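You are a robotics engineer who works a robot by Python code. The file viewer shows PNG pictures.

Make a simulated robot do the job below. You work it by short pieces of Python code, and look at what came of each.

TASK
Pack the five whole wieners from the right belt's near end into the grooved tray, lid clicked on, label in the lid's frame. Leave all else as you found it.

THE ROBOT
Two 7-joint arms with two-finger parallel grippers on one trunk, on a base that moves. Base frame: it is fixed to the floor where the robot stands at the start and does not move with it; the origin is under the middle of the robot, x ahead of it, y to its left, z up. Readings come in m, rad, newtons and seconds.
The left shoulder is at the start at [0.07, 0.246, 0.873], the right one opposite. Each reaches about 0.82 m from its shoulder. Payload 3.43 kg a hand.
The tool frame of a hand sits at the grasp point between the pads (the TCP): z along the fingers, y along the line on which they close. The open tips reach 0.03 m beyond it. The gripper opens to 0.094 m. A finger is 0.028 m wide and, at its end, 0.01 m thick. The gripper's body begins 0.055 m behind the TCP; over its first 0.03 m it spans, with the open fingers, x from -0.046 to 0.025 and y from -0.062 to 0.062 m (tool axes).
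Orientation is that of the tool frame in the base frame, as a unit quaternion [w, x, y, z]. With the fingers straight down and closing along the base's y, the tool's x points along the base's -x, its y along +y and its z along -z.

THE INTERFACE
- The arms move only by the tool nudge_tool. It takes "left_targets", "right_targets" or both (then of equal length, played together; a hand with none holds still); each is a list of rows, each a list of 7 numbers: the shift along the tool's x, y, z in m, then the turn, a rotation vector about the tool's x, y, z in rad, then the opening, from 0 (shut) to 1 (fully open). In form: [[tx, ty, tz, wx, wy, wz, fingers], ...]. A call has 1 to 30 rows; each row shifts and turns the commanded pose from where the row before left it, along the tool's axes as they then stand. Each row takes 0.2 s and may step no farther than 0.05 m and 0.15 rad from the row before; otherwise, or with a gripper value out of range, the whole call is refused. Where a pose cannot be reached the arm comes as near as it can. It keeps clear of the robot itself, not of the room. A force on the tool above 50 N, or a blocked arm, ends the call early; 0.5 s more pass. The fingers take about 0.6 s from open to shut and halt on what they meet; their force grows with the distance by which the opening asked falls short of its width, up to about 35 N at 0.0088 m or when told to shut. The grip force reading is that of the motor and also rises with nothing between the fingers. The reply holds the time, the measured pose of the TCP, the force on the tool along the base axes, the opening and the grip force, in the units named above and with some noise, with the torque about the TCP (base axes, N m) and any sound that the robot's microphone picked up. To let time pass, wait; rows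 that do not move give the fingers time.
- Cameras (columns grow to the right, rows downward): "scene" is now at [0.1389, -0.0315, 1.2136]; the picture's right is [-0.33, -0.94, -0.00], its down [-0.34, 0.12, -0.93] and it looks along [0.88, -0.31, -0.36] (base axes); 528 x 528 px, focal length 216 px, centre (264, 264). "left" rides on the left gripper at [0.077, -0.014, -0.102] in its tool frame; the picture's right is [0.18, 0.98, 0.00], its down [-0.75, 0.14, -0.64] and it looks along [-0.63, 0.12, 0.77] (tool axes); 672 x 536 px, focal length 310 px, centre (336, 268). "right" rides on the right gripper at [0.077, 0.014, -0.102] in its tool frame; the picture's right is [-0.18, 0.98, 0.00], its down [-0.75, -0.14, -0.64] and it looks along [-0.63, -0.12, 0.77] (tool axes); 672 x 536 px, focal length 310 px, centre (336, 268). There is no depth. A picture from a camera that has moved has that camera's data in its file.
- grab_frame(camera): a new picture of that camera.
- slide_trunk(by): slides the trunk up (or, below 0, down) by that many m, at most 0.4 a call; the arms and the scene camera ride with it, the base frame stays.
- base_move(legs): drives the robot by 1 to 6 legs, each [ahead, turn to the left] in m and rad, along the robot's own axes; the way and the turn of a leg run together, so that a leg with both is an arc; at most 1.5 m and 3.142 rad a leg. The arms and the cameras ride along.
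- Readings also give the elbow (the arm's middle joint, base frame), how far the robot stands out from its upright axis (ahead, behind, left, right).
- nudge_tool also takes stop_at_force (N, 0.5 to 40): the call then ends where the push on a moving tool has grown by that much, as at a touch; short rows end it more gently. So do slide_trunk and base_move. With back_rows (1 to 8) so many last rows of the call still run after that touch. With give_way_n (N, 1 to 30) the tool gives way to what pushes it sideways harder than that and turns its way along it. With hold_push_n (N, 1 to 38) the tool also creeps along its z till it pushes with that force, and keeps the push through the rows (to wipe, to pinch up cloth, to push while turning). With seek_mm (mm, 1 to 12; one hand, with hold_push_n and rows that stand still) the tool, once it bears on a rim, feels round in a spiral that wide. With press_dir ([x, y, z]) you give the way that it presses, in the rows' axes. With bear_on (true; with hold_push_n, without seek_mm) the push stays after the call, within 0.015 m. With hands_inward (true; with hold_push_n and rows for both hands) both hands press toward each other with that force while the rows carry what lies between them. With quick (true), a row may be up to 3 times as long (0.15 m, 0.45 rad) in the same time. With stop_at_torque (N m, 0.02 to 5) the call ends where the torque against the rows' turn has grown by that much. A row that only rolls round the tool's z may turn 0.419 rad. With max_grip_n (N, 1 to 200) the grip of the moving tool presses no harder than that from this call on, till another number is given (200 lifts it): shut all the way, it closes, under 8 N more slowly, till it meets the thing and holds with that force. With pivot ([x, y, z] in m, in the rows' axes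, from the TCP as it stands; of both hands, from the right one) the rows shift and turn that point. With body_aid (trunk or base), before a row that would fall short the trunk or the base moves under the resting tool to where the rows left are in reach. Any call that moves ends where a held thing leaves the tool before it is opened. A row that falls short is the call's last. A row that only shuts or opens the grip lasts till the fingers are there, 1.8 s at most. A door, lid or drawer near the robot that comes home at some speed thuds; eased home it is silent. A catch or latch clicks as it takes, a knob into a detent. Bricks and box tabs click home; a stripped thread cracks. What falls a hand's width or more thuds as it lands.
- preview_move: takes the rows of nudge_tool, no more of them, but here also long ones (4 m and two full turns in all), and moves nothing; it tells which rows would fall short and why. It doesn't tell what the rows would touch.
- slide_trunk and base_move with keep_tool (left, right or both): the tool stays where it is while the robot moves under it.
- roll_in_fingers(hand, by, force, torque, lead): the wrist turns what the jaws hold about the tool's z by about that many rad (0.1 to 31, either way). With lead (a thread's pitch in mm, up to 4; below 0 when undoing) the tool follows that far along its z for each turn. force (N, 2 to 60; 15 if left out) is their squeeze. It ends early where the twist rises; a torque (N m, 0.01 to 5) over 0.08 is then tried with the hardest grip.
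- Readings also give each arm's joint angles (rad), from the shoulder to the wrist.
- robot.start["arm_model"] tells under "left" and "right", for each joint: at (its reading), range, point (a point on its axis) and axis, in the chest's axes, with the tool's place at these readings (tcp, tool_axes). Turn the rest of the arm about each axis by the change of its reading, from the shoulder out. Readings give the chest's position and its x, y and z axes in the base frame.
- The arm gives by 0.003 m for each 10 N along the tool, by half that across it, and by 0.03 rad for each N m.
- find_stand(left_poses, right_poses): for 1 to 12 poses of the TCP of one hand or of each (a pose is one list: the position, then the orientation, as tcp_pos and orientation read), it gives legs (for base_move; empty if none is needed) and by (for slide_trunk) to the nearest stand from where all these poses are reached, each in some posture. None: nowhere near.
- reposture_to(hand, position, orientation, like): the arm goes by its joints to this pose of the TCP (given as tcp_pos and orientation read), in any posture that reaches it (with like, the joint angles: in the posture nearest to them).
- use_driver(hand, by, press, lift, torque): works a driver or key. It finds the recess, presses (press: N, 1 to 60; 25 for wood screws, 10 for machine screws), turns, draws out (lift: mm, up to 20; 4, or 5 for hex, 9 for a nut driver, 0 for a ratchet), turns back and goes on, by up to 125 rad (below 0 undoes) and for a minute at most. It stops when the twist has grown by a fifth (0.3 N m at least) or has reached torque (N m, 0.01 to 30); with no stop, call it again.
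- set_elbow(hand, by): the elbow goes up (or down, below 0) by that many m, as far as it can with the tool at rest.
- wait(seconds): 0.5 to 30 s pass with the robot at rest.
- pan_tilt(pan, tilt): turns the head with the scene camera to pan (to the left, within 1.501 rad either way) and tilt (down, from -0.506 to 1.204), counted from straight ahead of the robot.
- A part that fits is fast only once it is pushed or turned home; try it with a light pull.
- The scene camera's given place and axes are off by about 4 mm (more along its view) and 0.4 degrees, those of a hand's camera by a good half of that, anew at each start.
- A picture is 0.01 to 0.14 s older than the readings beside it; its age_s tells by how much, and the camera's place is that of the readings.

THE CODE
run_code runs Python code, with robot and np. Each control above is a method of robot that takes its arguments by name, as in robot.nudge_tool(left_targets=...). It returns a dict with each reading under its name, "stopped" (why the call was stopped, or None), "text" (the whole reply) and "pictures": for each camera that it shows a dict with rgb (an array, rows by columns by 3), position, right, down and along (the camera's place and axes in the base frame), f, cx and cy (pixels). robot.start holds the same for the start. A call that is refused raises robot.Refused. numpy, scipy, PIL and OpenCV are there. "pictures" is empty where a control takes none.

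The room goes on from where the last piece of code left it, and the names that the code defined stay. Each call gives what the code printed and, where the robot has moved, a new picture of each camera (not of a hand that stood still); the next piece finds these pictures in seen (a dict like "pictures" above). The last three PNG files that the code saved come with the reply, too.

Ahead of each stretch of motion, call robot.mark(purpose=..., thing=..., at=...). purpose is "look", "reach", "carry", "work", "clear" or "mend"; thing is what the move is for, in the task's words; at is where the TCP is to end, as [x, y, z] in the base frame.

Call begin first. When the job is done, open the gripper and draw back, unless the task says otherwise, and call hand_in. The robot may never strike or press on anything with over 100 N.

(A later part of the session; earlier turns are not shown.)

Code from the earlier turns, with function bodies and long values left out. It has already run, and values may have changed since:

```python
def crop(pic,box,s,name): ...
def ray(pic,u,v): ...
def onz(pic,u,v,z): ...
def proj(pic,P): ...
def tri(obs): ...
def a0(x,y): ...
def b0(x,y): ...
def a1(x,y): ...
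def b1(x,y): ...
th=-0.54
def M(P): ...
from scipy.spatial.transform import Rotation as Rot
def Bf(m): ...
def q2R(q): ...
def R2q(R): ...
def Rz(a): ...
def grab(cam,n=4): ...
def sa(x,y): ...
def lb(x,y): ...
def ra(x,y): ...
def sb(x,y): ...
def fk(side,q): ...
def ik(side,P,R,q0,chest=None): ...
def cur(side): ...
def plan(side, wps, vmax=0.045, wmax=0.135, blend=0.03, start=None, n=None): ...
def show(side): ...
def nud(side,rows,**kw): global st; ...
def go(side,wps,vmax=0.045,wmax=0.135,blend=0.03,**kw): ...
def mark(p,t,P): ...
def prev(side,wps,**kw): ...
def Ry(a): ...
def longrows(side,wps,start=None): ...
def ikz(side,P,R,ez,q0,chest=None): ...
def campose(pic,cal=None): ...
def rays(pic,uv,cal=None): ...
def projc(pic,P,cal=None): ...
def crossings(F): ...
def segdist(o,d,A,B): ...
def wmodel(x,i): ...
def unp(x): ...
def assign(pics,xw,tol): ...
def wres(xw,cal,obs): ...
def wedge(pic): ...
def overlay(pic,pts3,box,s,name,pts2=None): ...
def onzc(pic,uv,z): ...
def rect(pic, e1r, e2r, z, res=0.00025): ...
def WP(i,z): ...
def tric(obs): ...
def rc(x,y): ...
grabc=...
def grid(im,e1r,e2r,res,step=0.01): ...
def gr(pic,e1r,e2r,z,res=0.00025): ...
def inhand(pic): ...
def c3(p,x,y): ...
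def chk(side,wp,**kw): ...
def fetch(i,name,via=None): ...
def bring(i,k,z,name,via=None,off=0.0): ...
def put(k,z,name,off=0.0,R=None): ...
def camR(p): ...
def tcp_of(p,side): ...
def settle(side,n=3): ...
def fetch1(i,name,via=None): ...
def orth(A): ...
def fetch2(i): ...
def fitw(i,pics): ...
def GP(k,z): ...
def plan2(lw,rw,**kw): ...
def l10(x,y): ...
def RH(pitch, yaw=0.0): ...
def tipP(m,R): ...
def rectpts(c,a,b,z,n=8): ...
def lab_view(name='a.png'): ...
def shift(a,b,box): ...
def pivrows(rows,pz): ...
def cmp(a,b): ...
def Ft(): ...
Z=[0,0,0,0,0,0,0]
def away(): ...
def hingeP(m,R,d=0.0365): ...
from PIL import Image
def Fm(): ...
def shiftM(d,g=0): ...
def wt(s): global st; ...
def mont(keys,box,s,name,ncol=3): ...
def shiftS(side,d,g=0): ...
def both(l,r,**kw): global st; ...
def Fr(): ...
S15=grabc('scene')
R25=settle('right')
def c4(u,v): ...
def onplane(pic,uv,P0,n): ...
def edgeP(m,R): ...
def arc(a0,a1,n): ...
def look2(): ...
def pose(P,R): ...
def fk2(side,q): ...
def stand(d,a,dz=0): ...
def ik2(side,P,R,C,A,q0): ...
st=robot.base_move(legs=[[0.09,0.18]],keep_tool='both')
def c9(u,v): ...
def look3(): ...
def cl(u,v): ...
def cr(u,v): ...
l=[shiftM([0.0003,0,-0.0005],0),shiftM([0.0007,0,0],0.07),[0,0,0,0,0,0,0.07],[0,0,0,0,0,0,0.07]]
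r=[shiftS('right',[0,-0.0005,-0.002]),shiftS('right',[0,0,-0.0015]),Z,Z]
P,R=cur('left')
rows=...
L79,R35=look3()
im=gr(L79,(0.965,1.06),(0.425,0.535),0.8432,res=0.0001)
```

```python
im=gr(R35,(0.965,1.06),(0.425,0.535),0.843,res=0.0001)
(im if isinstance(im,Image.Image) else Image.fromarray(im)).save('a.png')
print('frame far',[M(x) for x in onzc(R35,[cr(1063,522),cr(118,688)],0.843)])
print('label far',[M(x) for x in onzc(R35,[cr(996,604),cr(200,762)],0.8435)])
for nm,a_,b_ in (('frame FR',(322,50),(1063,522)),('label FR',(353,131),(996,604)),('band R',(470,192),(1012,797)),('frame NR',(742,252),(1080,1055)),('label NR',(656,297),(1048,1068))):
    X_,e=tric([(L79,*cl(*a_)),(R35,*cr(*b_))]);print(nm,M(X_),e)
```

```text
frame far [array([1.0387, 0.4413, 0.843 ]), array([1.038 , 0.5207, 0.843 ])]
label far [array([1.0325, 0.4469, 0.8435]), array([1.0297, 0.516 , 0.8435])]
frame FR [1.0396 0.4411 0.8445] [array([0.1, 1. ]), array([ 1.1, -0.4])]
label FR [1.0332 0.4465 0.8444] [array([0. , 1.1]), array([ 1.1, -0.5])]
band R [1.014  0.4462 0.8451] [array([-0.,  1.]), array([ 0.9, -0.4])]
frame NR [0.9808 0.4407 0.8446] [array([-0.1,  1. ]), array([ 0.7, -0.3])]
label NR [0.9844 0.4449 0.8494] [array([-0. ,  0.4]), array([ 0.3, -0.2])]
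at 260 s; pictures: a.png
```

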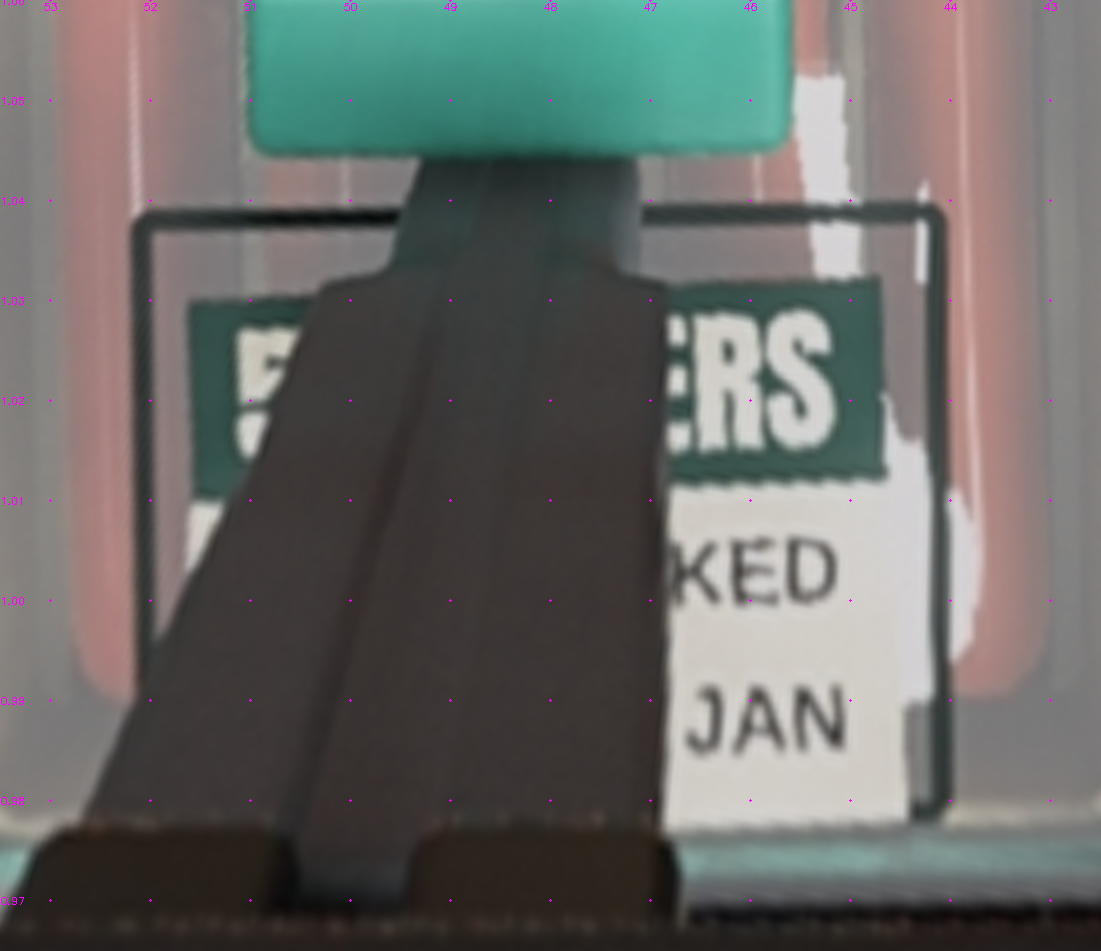

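```python
mark('work','label',Bf([1.040,0.4805,0.873]))
r1=shiftS('right',[0.0005,0,0.001]);r2=shiftS('right',[0.001,0,0]);r2[5]=0.015
nud('right',[r1,r2,r2,Z,Z]);print(Fr())
L80,R36=look3()
im=gr(R36,(0.965,1.06),(0.425,0.535),0.843,res=0.0001)
(im if isinstance(im,Image.Image) else Image.fromarray(im)).save('c.png')
```

```text
right M [1.038  0.481  0.8738] rot [0.006  0.0017 3.114 ] w 0.0 gf 27.1 F [-1.7, 1.7, 4.9] T [0.06, 0.1, 0.02] q [1.115, 0.136, 2.03, 1.009, -1.491, -2.0, -1.258] el [0.8935 0.179  1.0619] stop None chest z 1.1745 {'left_mean force': [-0.06, -0.12, 0.16], 'right_mean force': [-2.65, 0.93, 4.45], "right joints allow a turn about the tool's z of": [4.189, -1.745], 'stops so far': '2, the hardest at 60 N'}
[-2.75 -0.56  4.45]
tip [0.9701 0.4819 0.8762] far hinge [0.9795 0.4819 0.8688] right tip [1.0383 0.4806 0.8425]
at 261 s; pictures: scene, a.png, b.png, c.png
```

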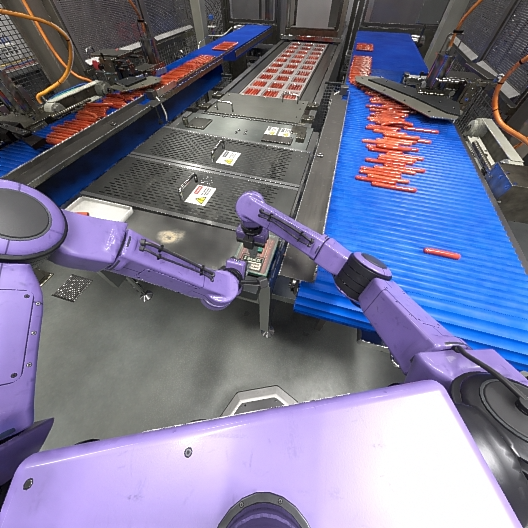

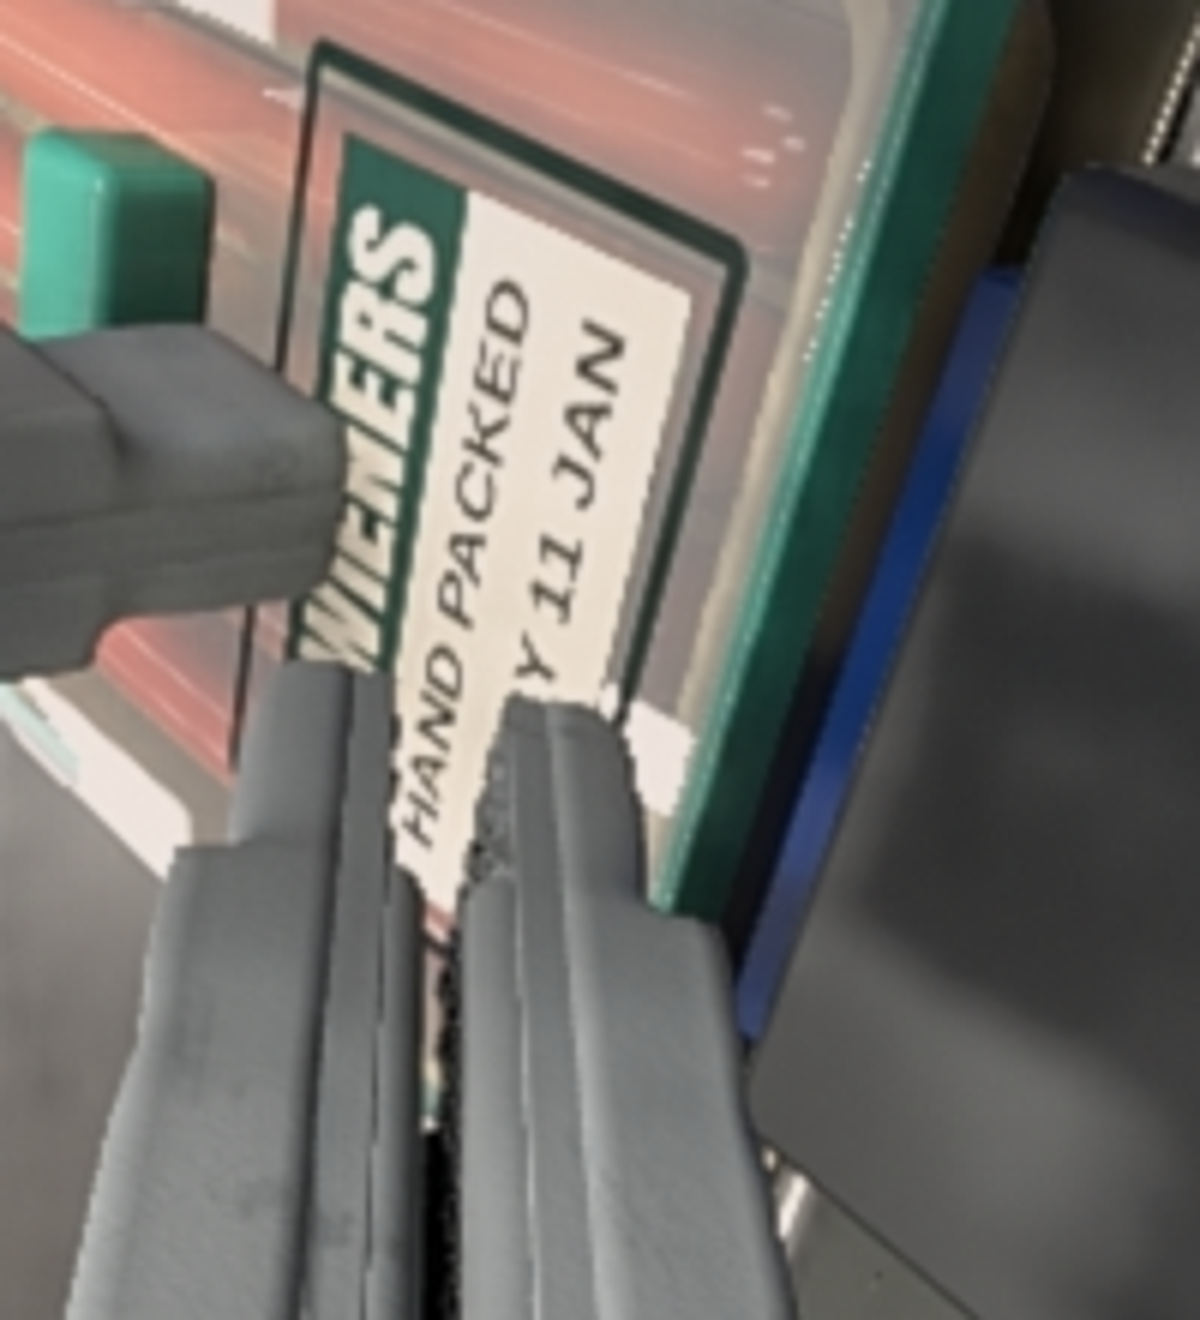

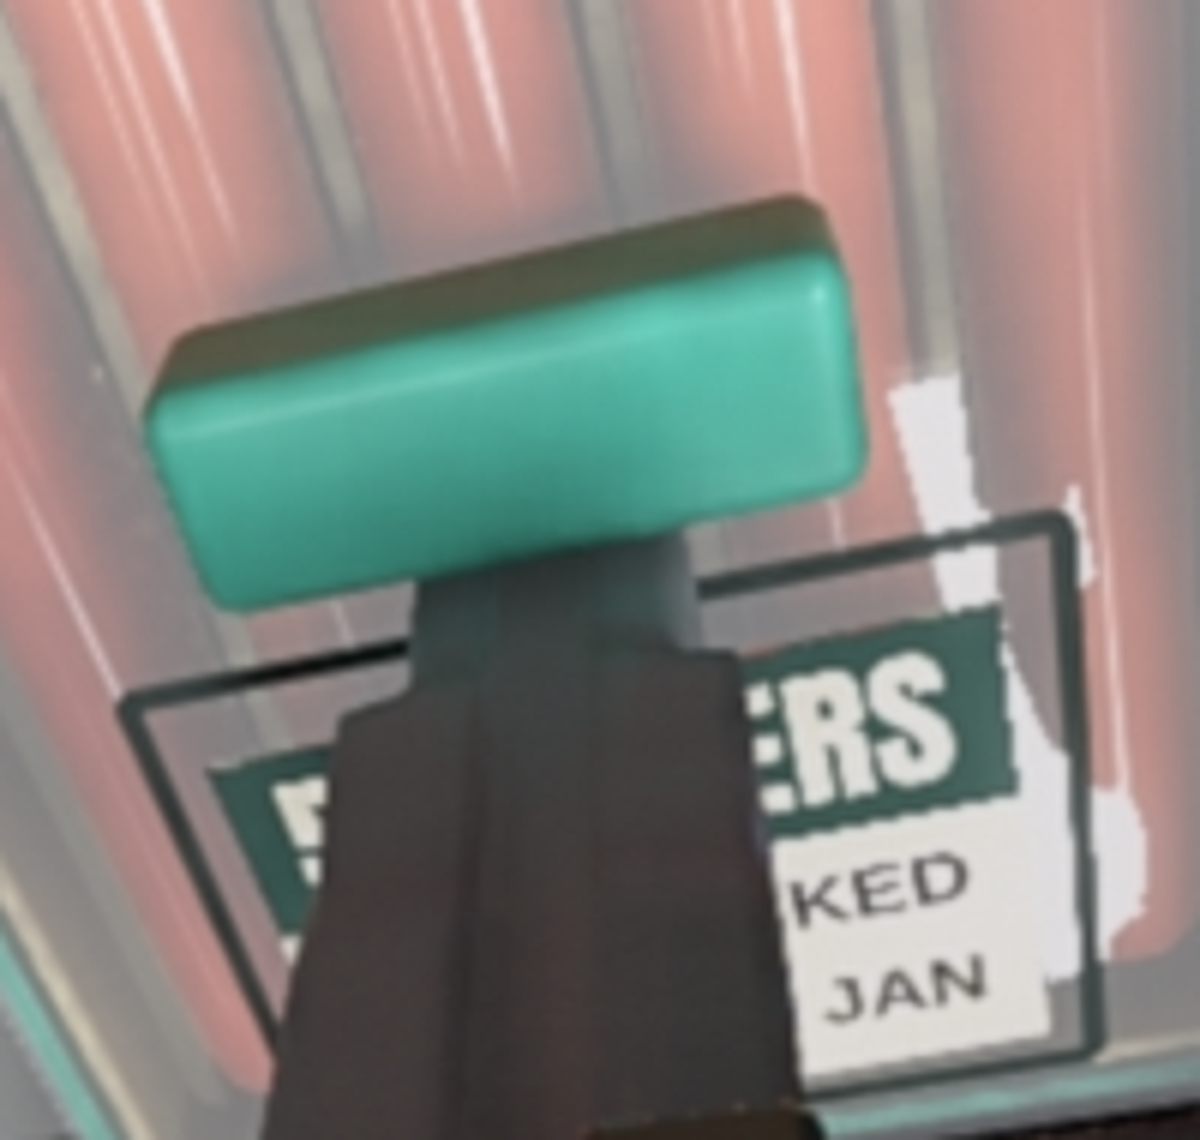

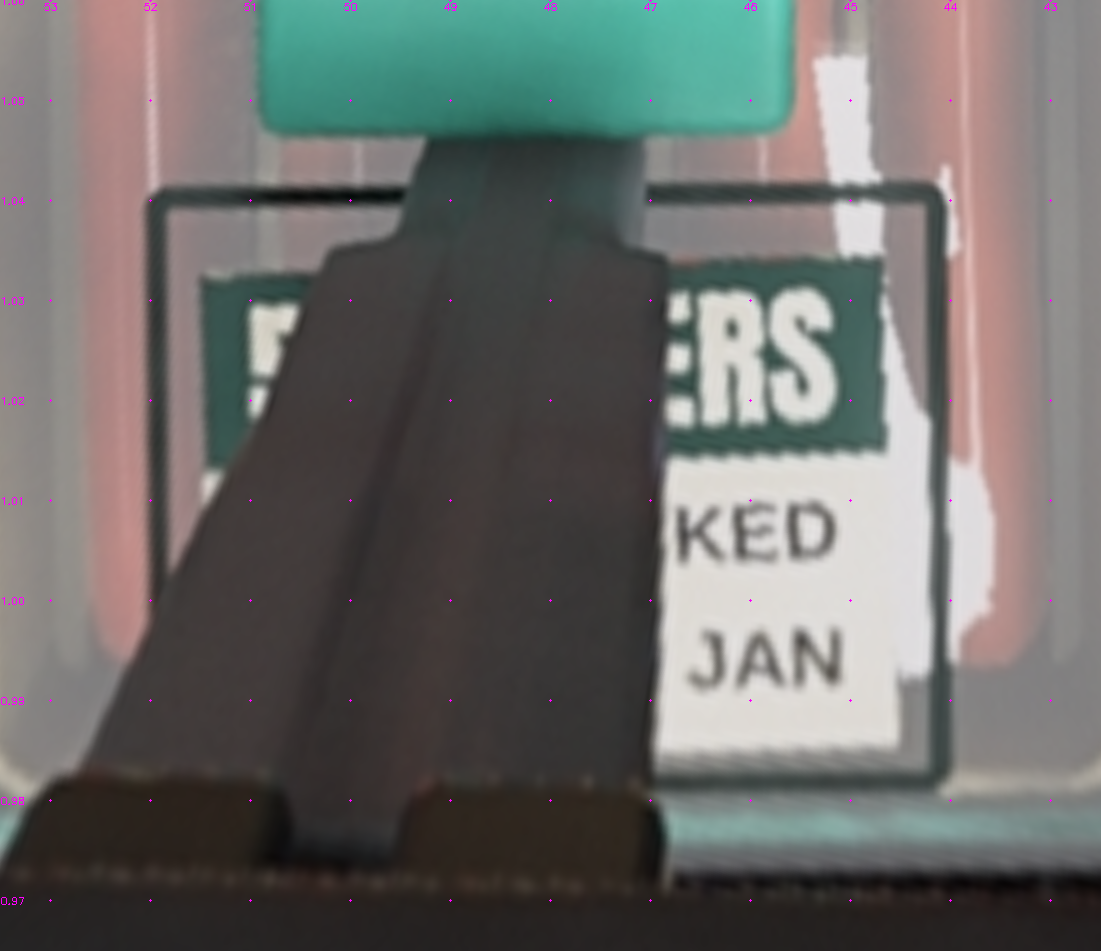

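```python
Pr,Rr=cur('right')
Rt=Rr@Rot.from_rotvec([0,0.02,0]).as_matrix()
def sR(d,R=None):
    v=(Rt if R is None else R).T@(Rz(th)@np.array(d,float));return [float(v[0]),float(v[1]),float(v[2]),0,0,0,0]
def dab(de1,de2,up=0.008,dn=0.008):
    return [sR([de1*0.1,de2*0.1,up]),sR([de1*0.8,de2*0.8,0]),sR([de1*0.1,de2*0.1,-dn]),Z]
first=sR([-0.003,0,0.0065],Rr);first[4]=0.02
r=[first,sR([-0.003,0.019,0]),sR([0,0.003,-0.008]),Z]+dab(-0.016,0)+dab(0,-0.0225)+dab(0.016,-0.0225)
l=[shiftM(d,g) for d,g in (([-0.010,0.004,0.004],0.2),([-0.02,0.009,0.007],0.4),([-0.025,0.011,0.008],0.6),([-0.025,0.011,0.008],0.8),([-0.02,0.009,0.006],0.8),([-0.01,0.004,0.002],0.8))]
l+=[[0,0,0,0,0,0,0.8]]*(len(r)-len(l))
pv=robot.preview_move(left_targets=l,right_targets=r);print(pv['text'])
assert 'every row' in pv['text']
mark('work','label',Bf([1.003,0.502,0.872]))
both(l,r);print(Fr())
L81,R37=look3()
```

```text
every row is in reach
left M [0.8388 0.5273 0.9283] rot [-0.7036 -0.7016  1.4521] w 0.0749 gf 0.1 F [0.7, -0.3, -0.1] T [0.01, 0.03, 0.0] q [2.231, 0.353, 0.499, 2.4, -0.136, 1.031, 0.513] el [0.611  0.6984 1.3274] stop None chest z 1.175 {"left joints allow a turn about the tool's z of": [1.396, -4.538], "right joints allow a turn about the tool's z of": [4.189, -1.745], 'stops so far': '2, the hardest at 60 N'}
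right M [1.0347 0.4585 0.8735] rot [-0.03   -0.0083  3.1139] w 0.0 gf 27.1 F [0.6, 1.7, 6.8] T [0.13, 0.1, -0.03] q [1.059, 0.23, 2.054, 1.173, -1.497, -2.04, -1.199] el [0.8988 0.1492 1.0466] stop None chest z 1.175 {"left joints allow a turn about the tool's z of": [1.396, -4.538], "right joints allow a turn about the tool's z of": [4.189, -1.745], 'stops so far': '2, the hardest at 60 N'}
[-0.36  1.77  6.8 ]
tip [0.8621 0.5289 0.9117] far hinge [0.8714 0.5289 0.9043] right tip [1.036  0.4599 0.8424]
at 264 s; pictures: scene, right, left, a.png, b.png
```

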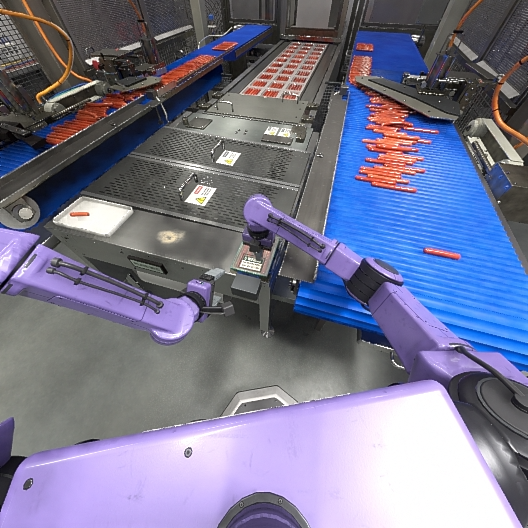

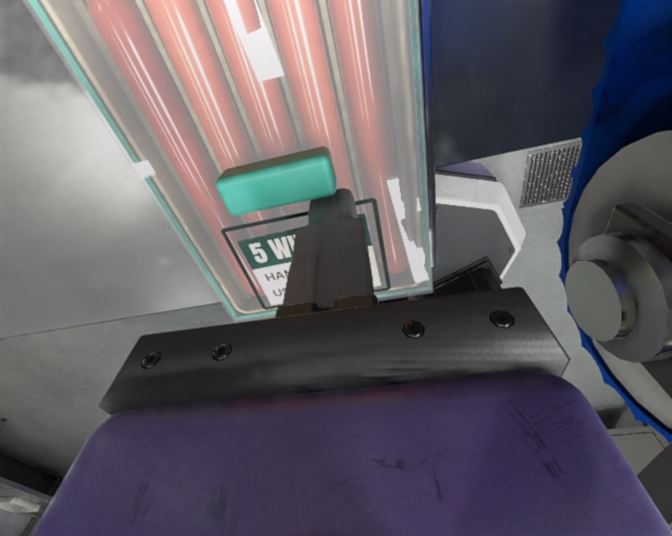

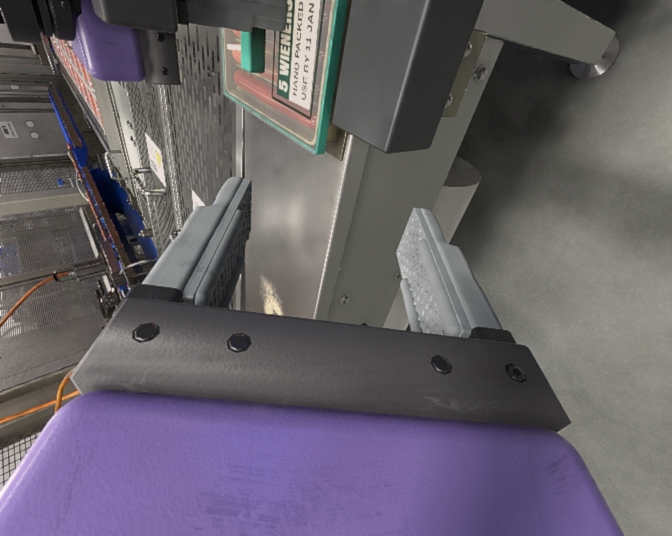

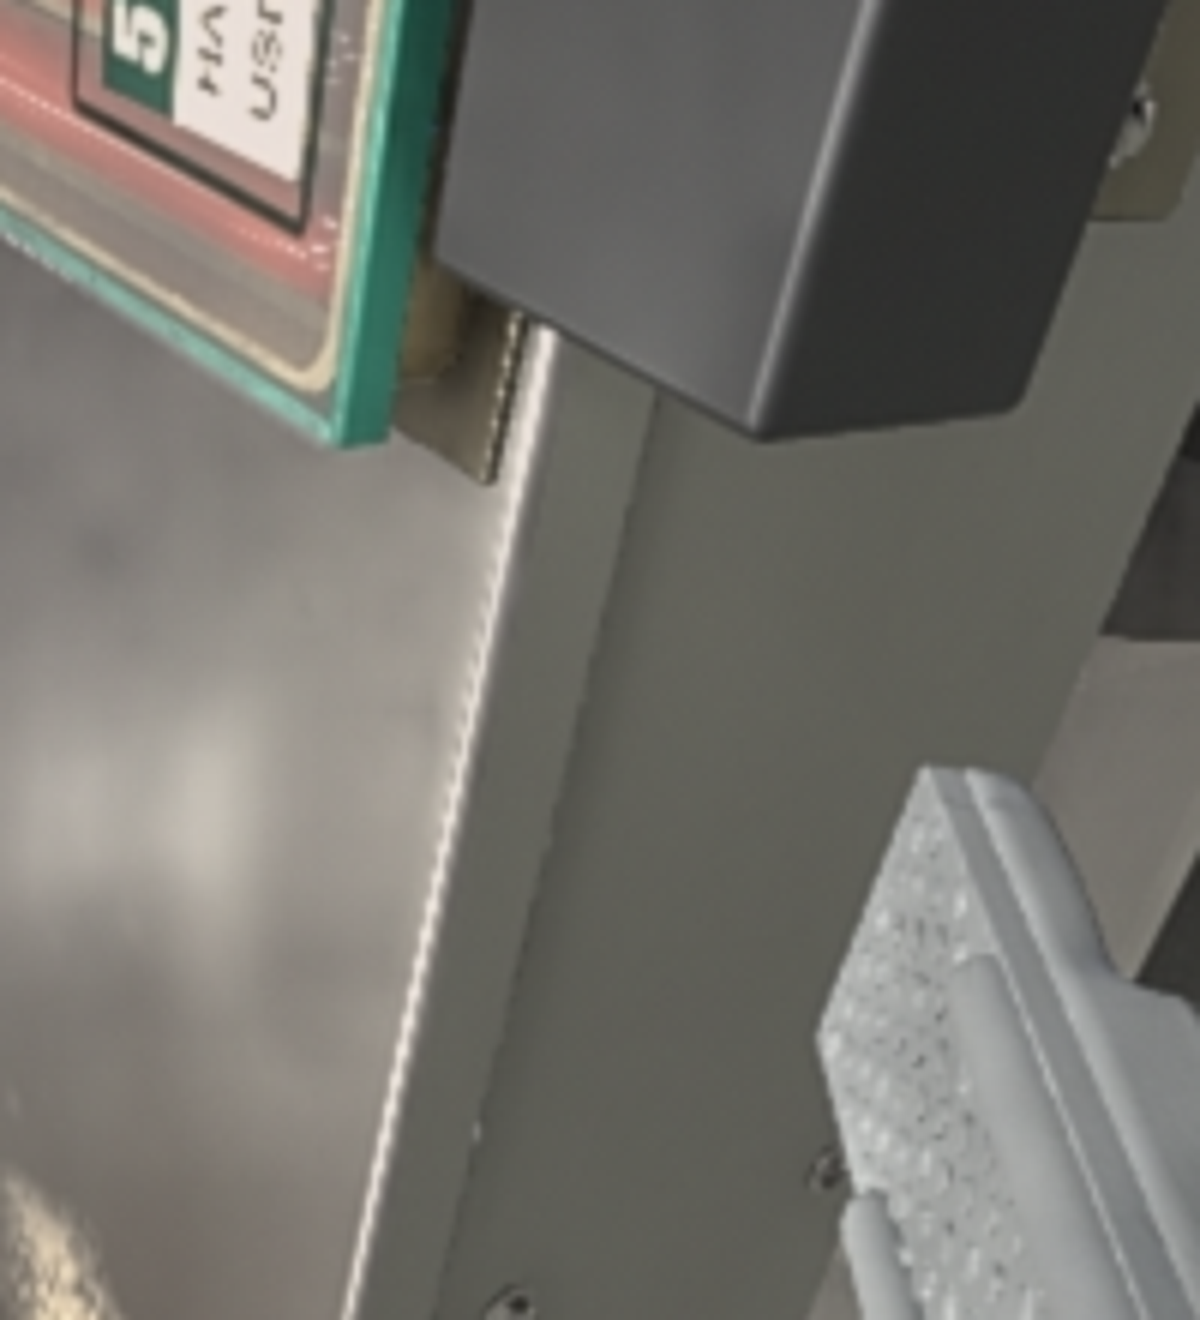

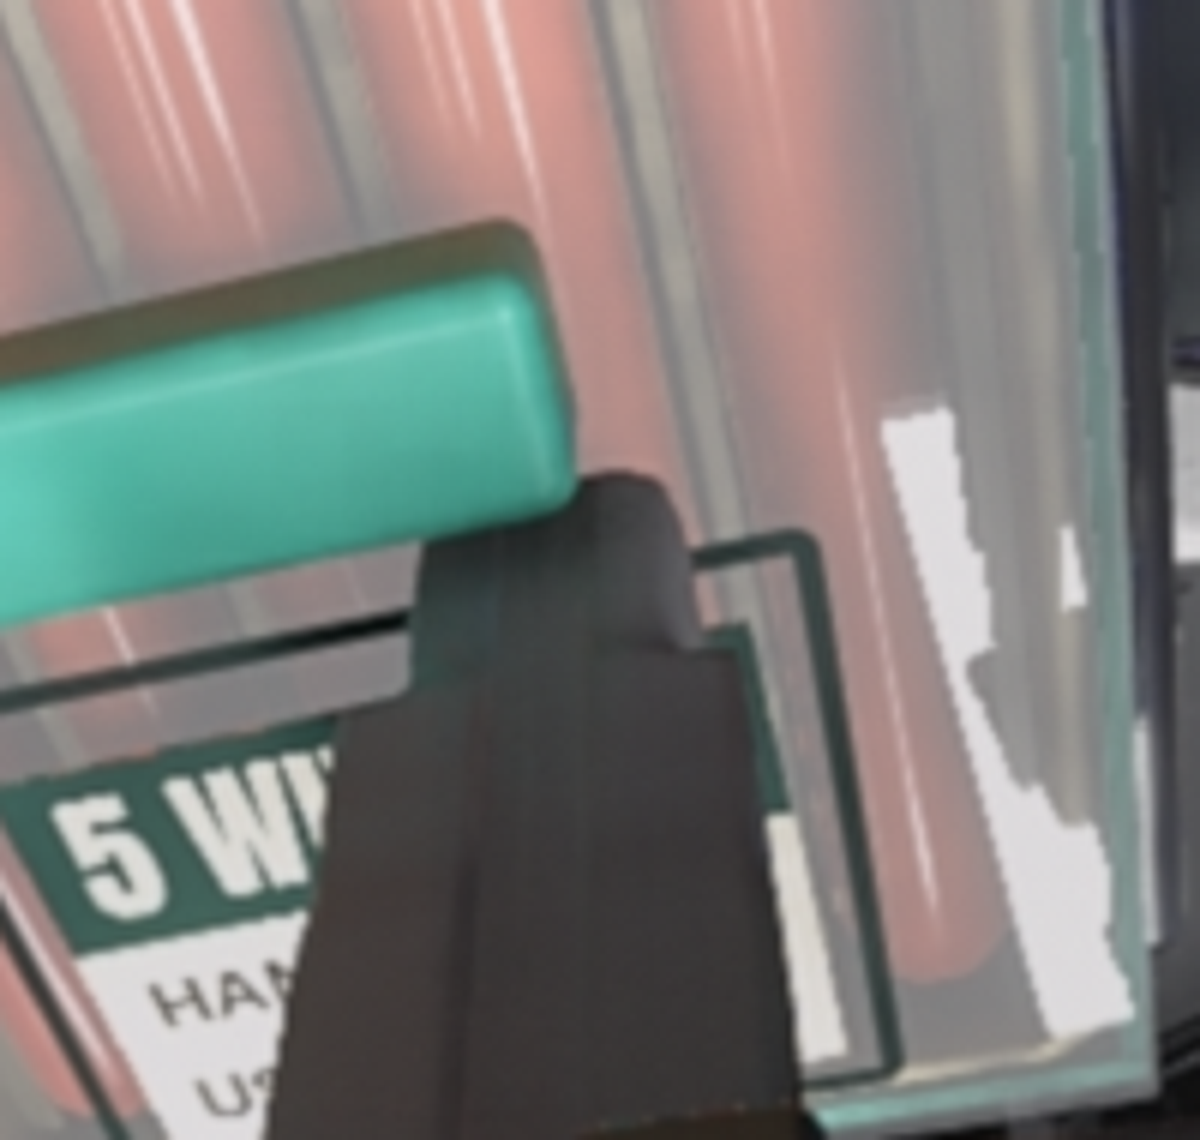

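```python
C=np.array(st['chest position']);A=np.array(st['chest axes']).T
q=np.array(st['right_joint angles'])
for m in ([1.019,0.4585,0.872],[1.003,0.4585,0.872],[1.003,0.481,0.872],[1.003,0.503,0.872]):
    q,e=ik2('right',Bf(m),Rt,C,A,q);print(q.round(2),M(C+A@fk2('right',q)[2][3]).round(3))
X,e=tric([(R25,*c4(58,637)),(S15,180+94.8,205+42.3)]);print('lip top',M(X),e)
X,e=tric([(R25,*c4(105,590)),(S15,180+94.5,205+47.0)]);print('lip foot',M(X),e)
```

```text
[ 1.05  0.24  2.04  1.23 -1.48 -2.06 -1.14] [0.897 0.146 1.043]
[ 1.03  0.26  2.02  1.3  -1.46 -2.08 -1.08] [0.896 0.141 1.04 ]
[ 1.06  0.18  2.02  1.19 -1.49 -2.06 -1.11] [0.892 0.164 1.045]
[ 1.09  0.09  2.02  1.08 -1.52 -2.03 -1.14] [0.885 0.188 1.051]
lip top [0.9116 0.2699 0.9846] [array([ 1., -1.]), array([ 0.3, -0.2])]
lip foot [0.9149 0.2713 0.9575] [array([-0.6,  0.6]), array([-0.2,  0.1])]
at 264 s; pictures: none, as the robot has not moved
```

```python
r=dab(-0.016,0)+dab(-0.016,-0.001)+dab(0,0.022)+dab(0,0.022)
pv=robot.preview_move(right_targets=r);print(pv['text'])
assert 'every row' in pv['text']
nud('right',r);print(Fr())
L82=settle('left');R38=settle('right')
crop(L82,(200,0,400,170),6,'a.png')
```

```text
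every row is in reach
right M [1.0015 0.5004 0.8728] rot [-0.0325  0.0007  3.1138] w 0.0 gf 27.3 F [-1.1, -1.2, 7.3] T [0.01, 0.09, 0.02] q [1.077, 0.105, 2.023, 1.103, -1.524, -2.039, -1.134] el [0.8846 0.1826 1.0487] stop None chest z 1.1752 {"right joints allow a turn about the tool's z of": [4.189, -1.745], 'stops so far': '2, the hardest at 60 N'}
[-0.33 -1.59  7.3 ]
at 268 s; pictures: scene, right, a.png
```

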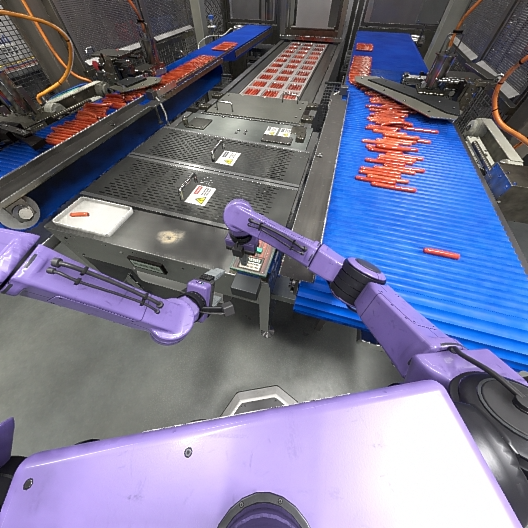

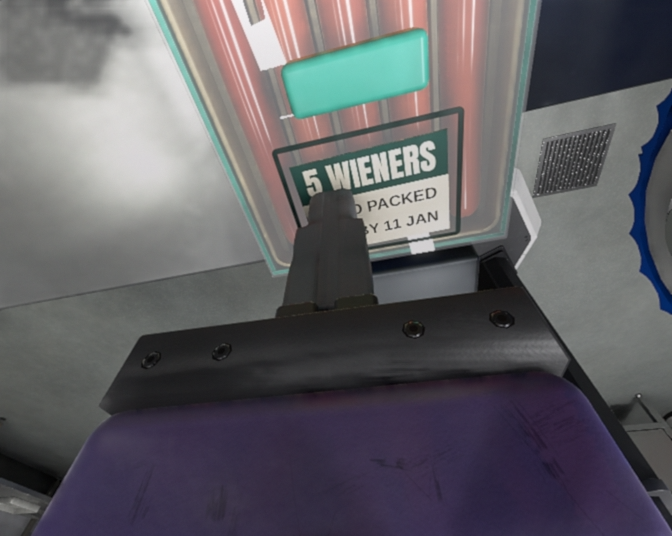

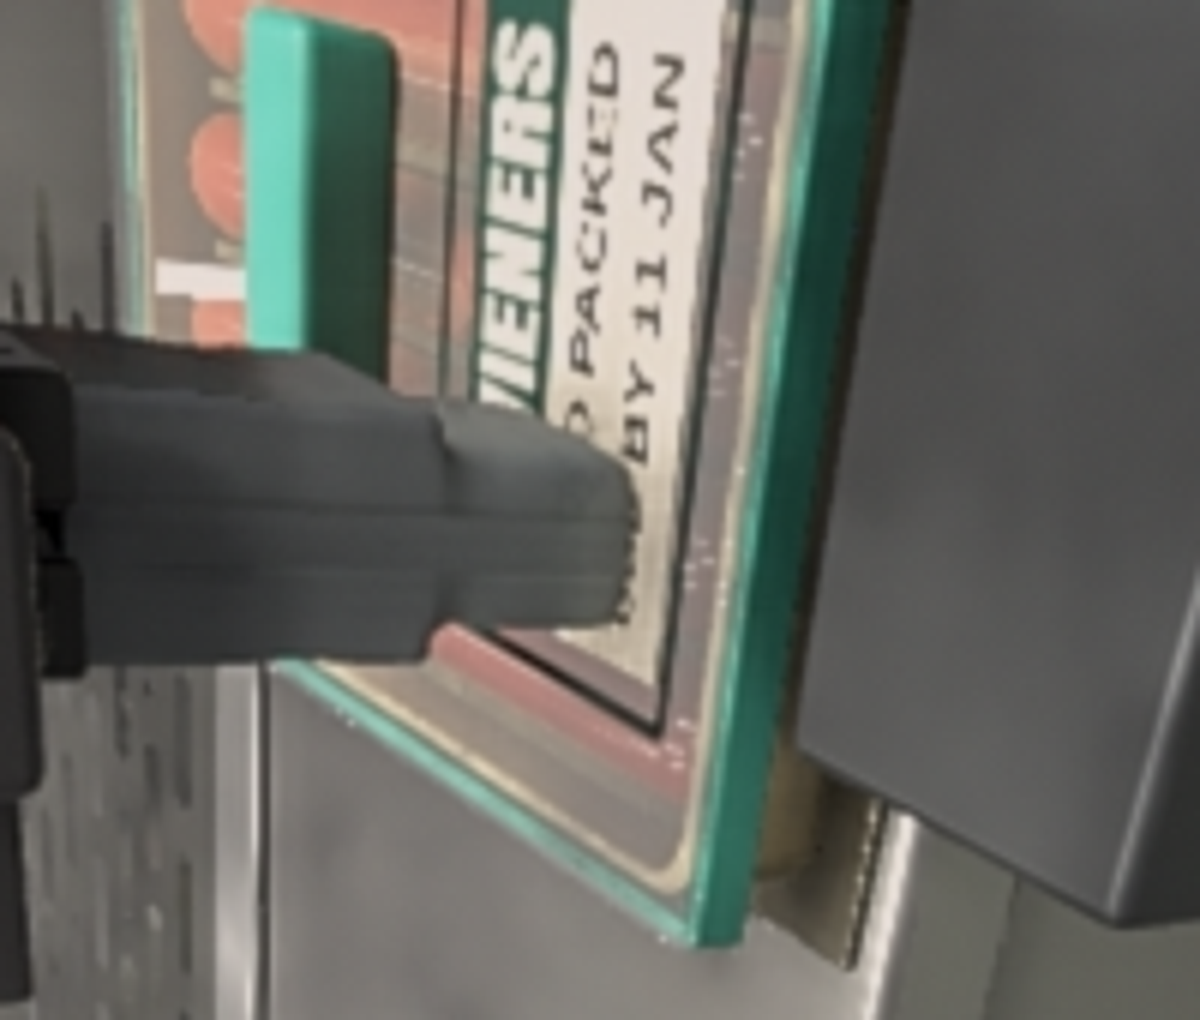

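```python
wps=[(Bf([1.003,0.498,0.93]),Rt,0.5),(Bf([1.01,0.47,1.05]),Rt,0.9)]
rows=chk('right',wps,vmax=0.035)
mark('clear','label',Bf([1.01,0.47,1.05]))
nud('right',rows,max_grip_n=200);print(Fr())
R39=settle('right');L83=settle('left')
im=gr(R39,(0.955,1.175),(0.395,0.565),0.843,res=0.0002)
(im if isinstance(im,Image.Image) else Image.fromarray(im)).save('a.png')
crop(L83,(200,0,400,170),6,'b.png')
S16=grabc('scene');crop(S16,(0,0,528,400),2.5,'c.png');print(st['stops so far'])
```

```text
right M [1.0108 0.4695 1.0455] rot [-0.0243  0.0062  3.1139] w 0.0847 gf 0.2 F [0.1, 0.0, 0.2] T [0.0, -0.02, 0.0] q [1.419, 0.246, 1.979, 1.272, -0.944, -2.398, -0.812] el [0.9239 0.158  1.1452] stop None chest z 1.1753 {"right joints allow a turn about the tool's z of": [4.887, -2.443], 'stops so far': '2, the hardest at 60 N'}
[0.09 0.05 0.2 ]
2, the hardest at 60 N
at 270 s; pictures: scene, right, a.png, b.png, c.png
```

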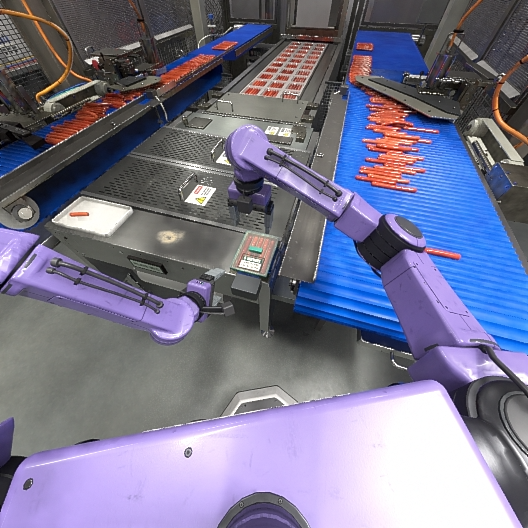

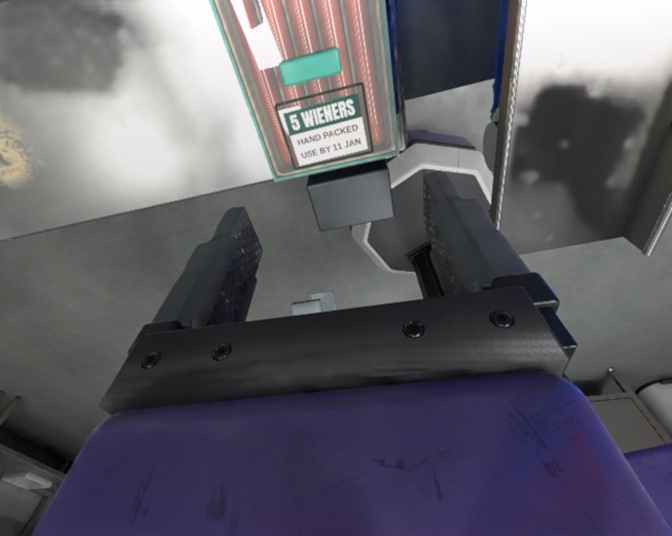

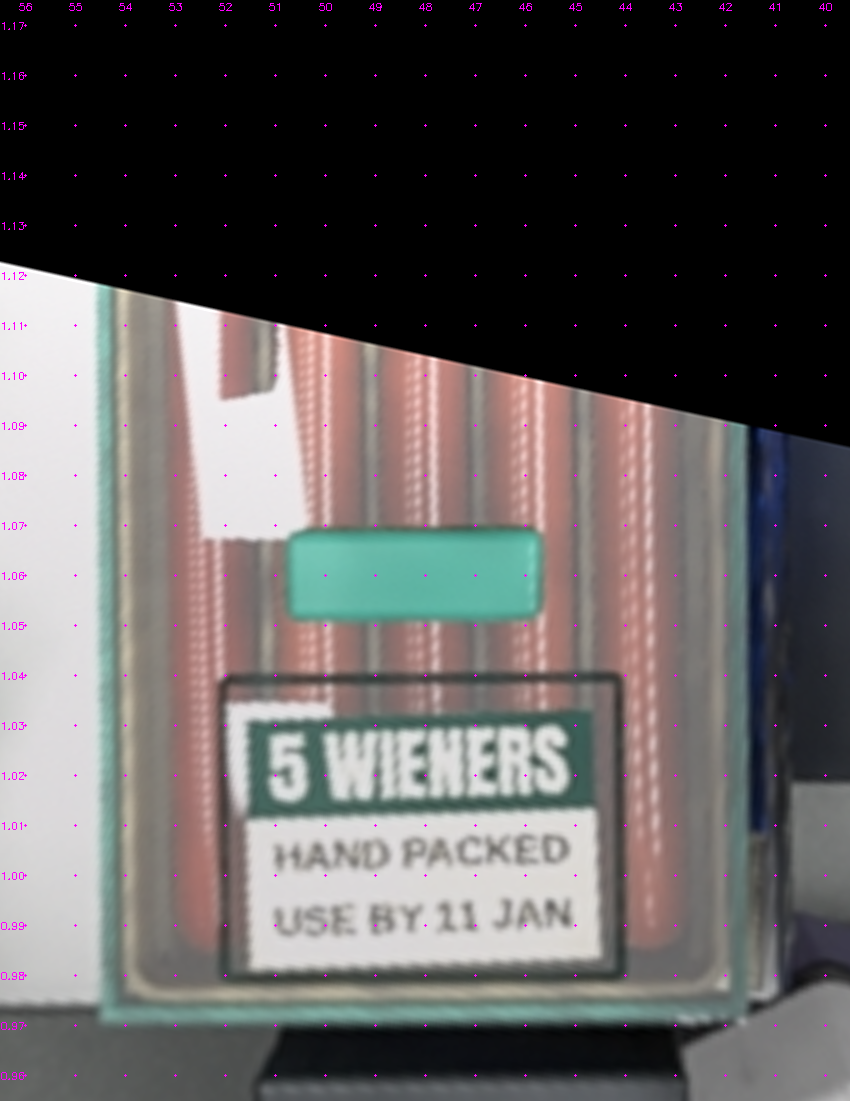

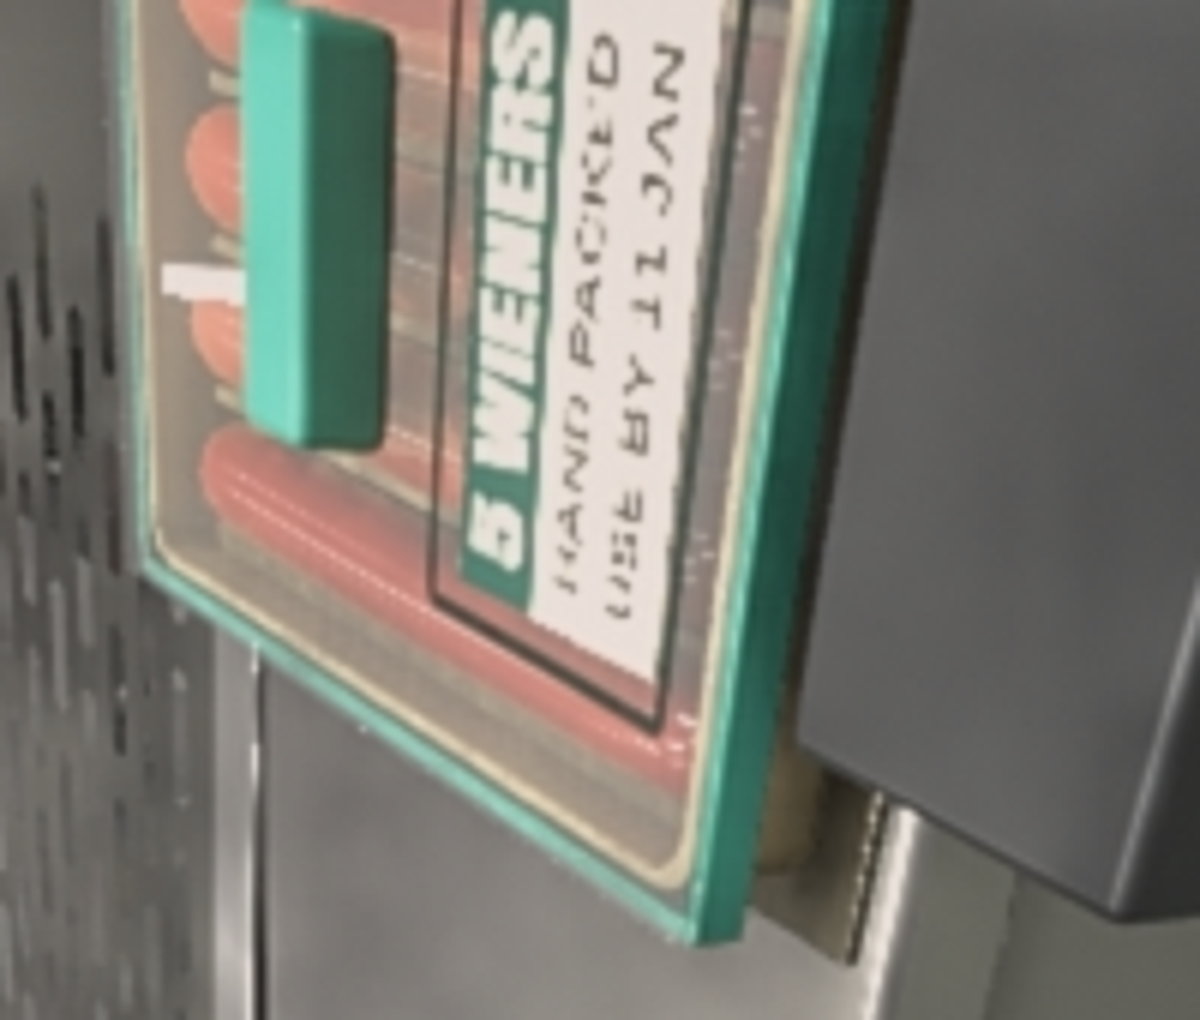

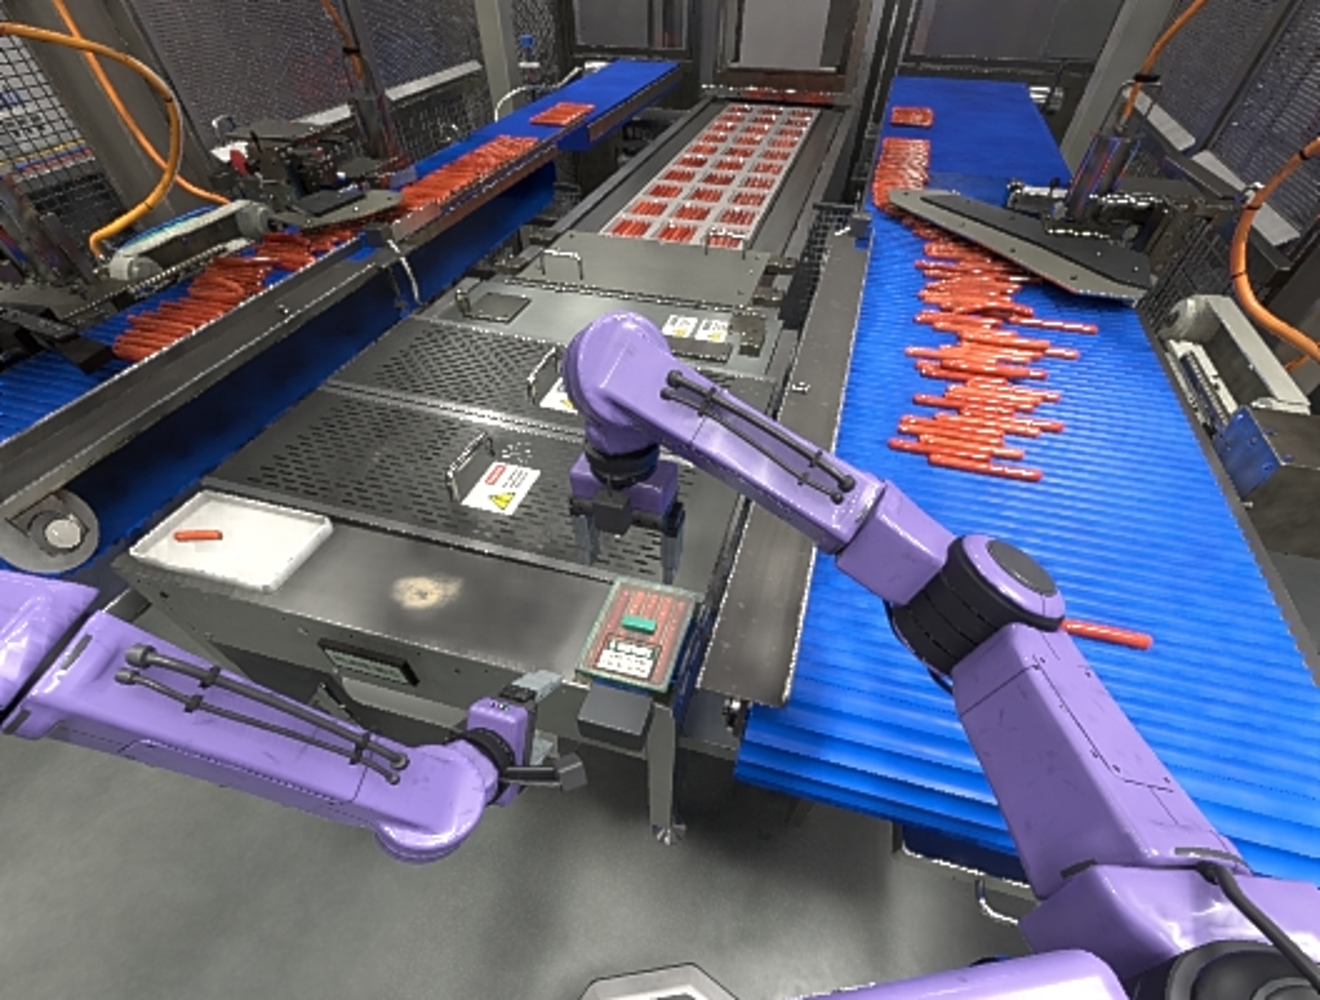

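Request:
hand_in()

```text
Handed in.
```

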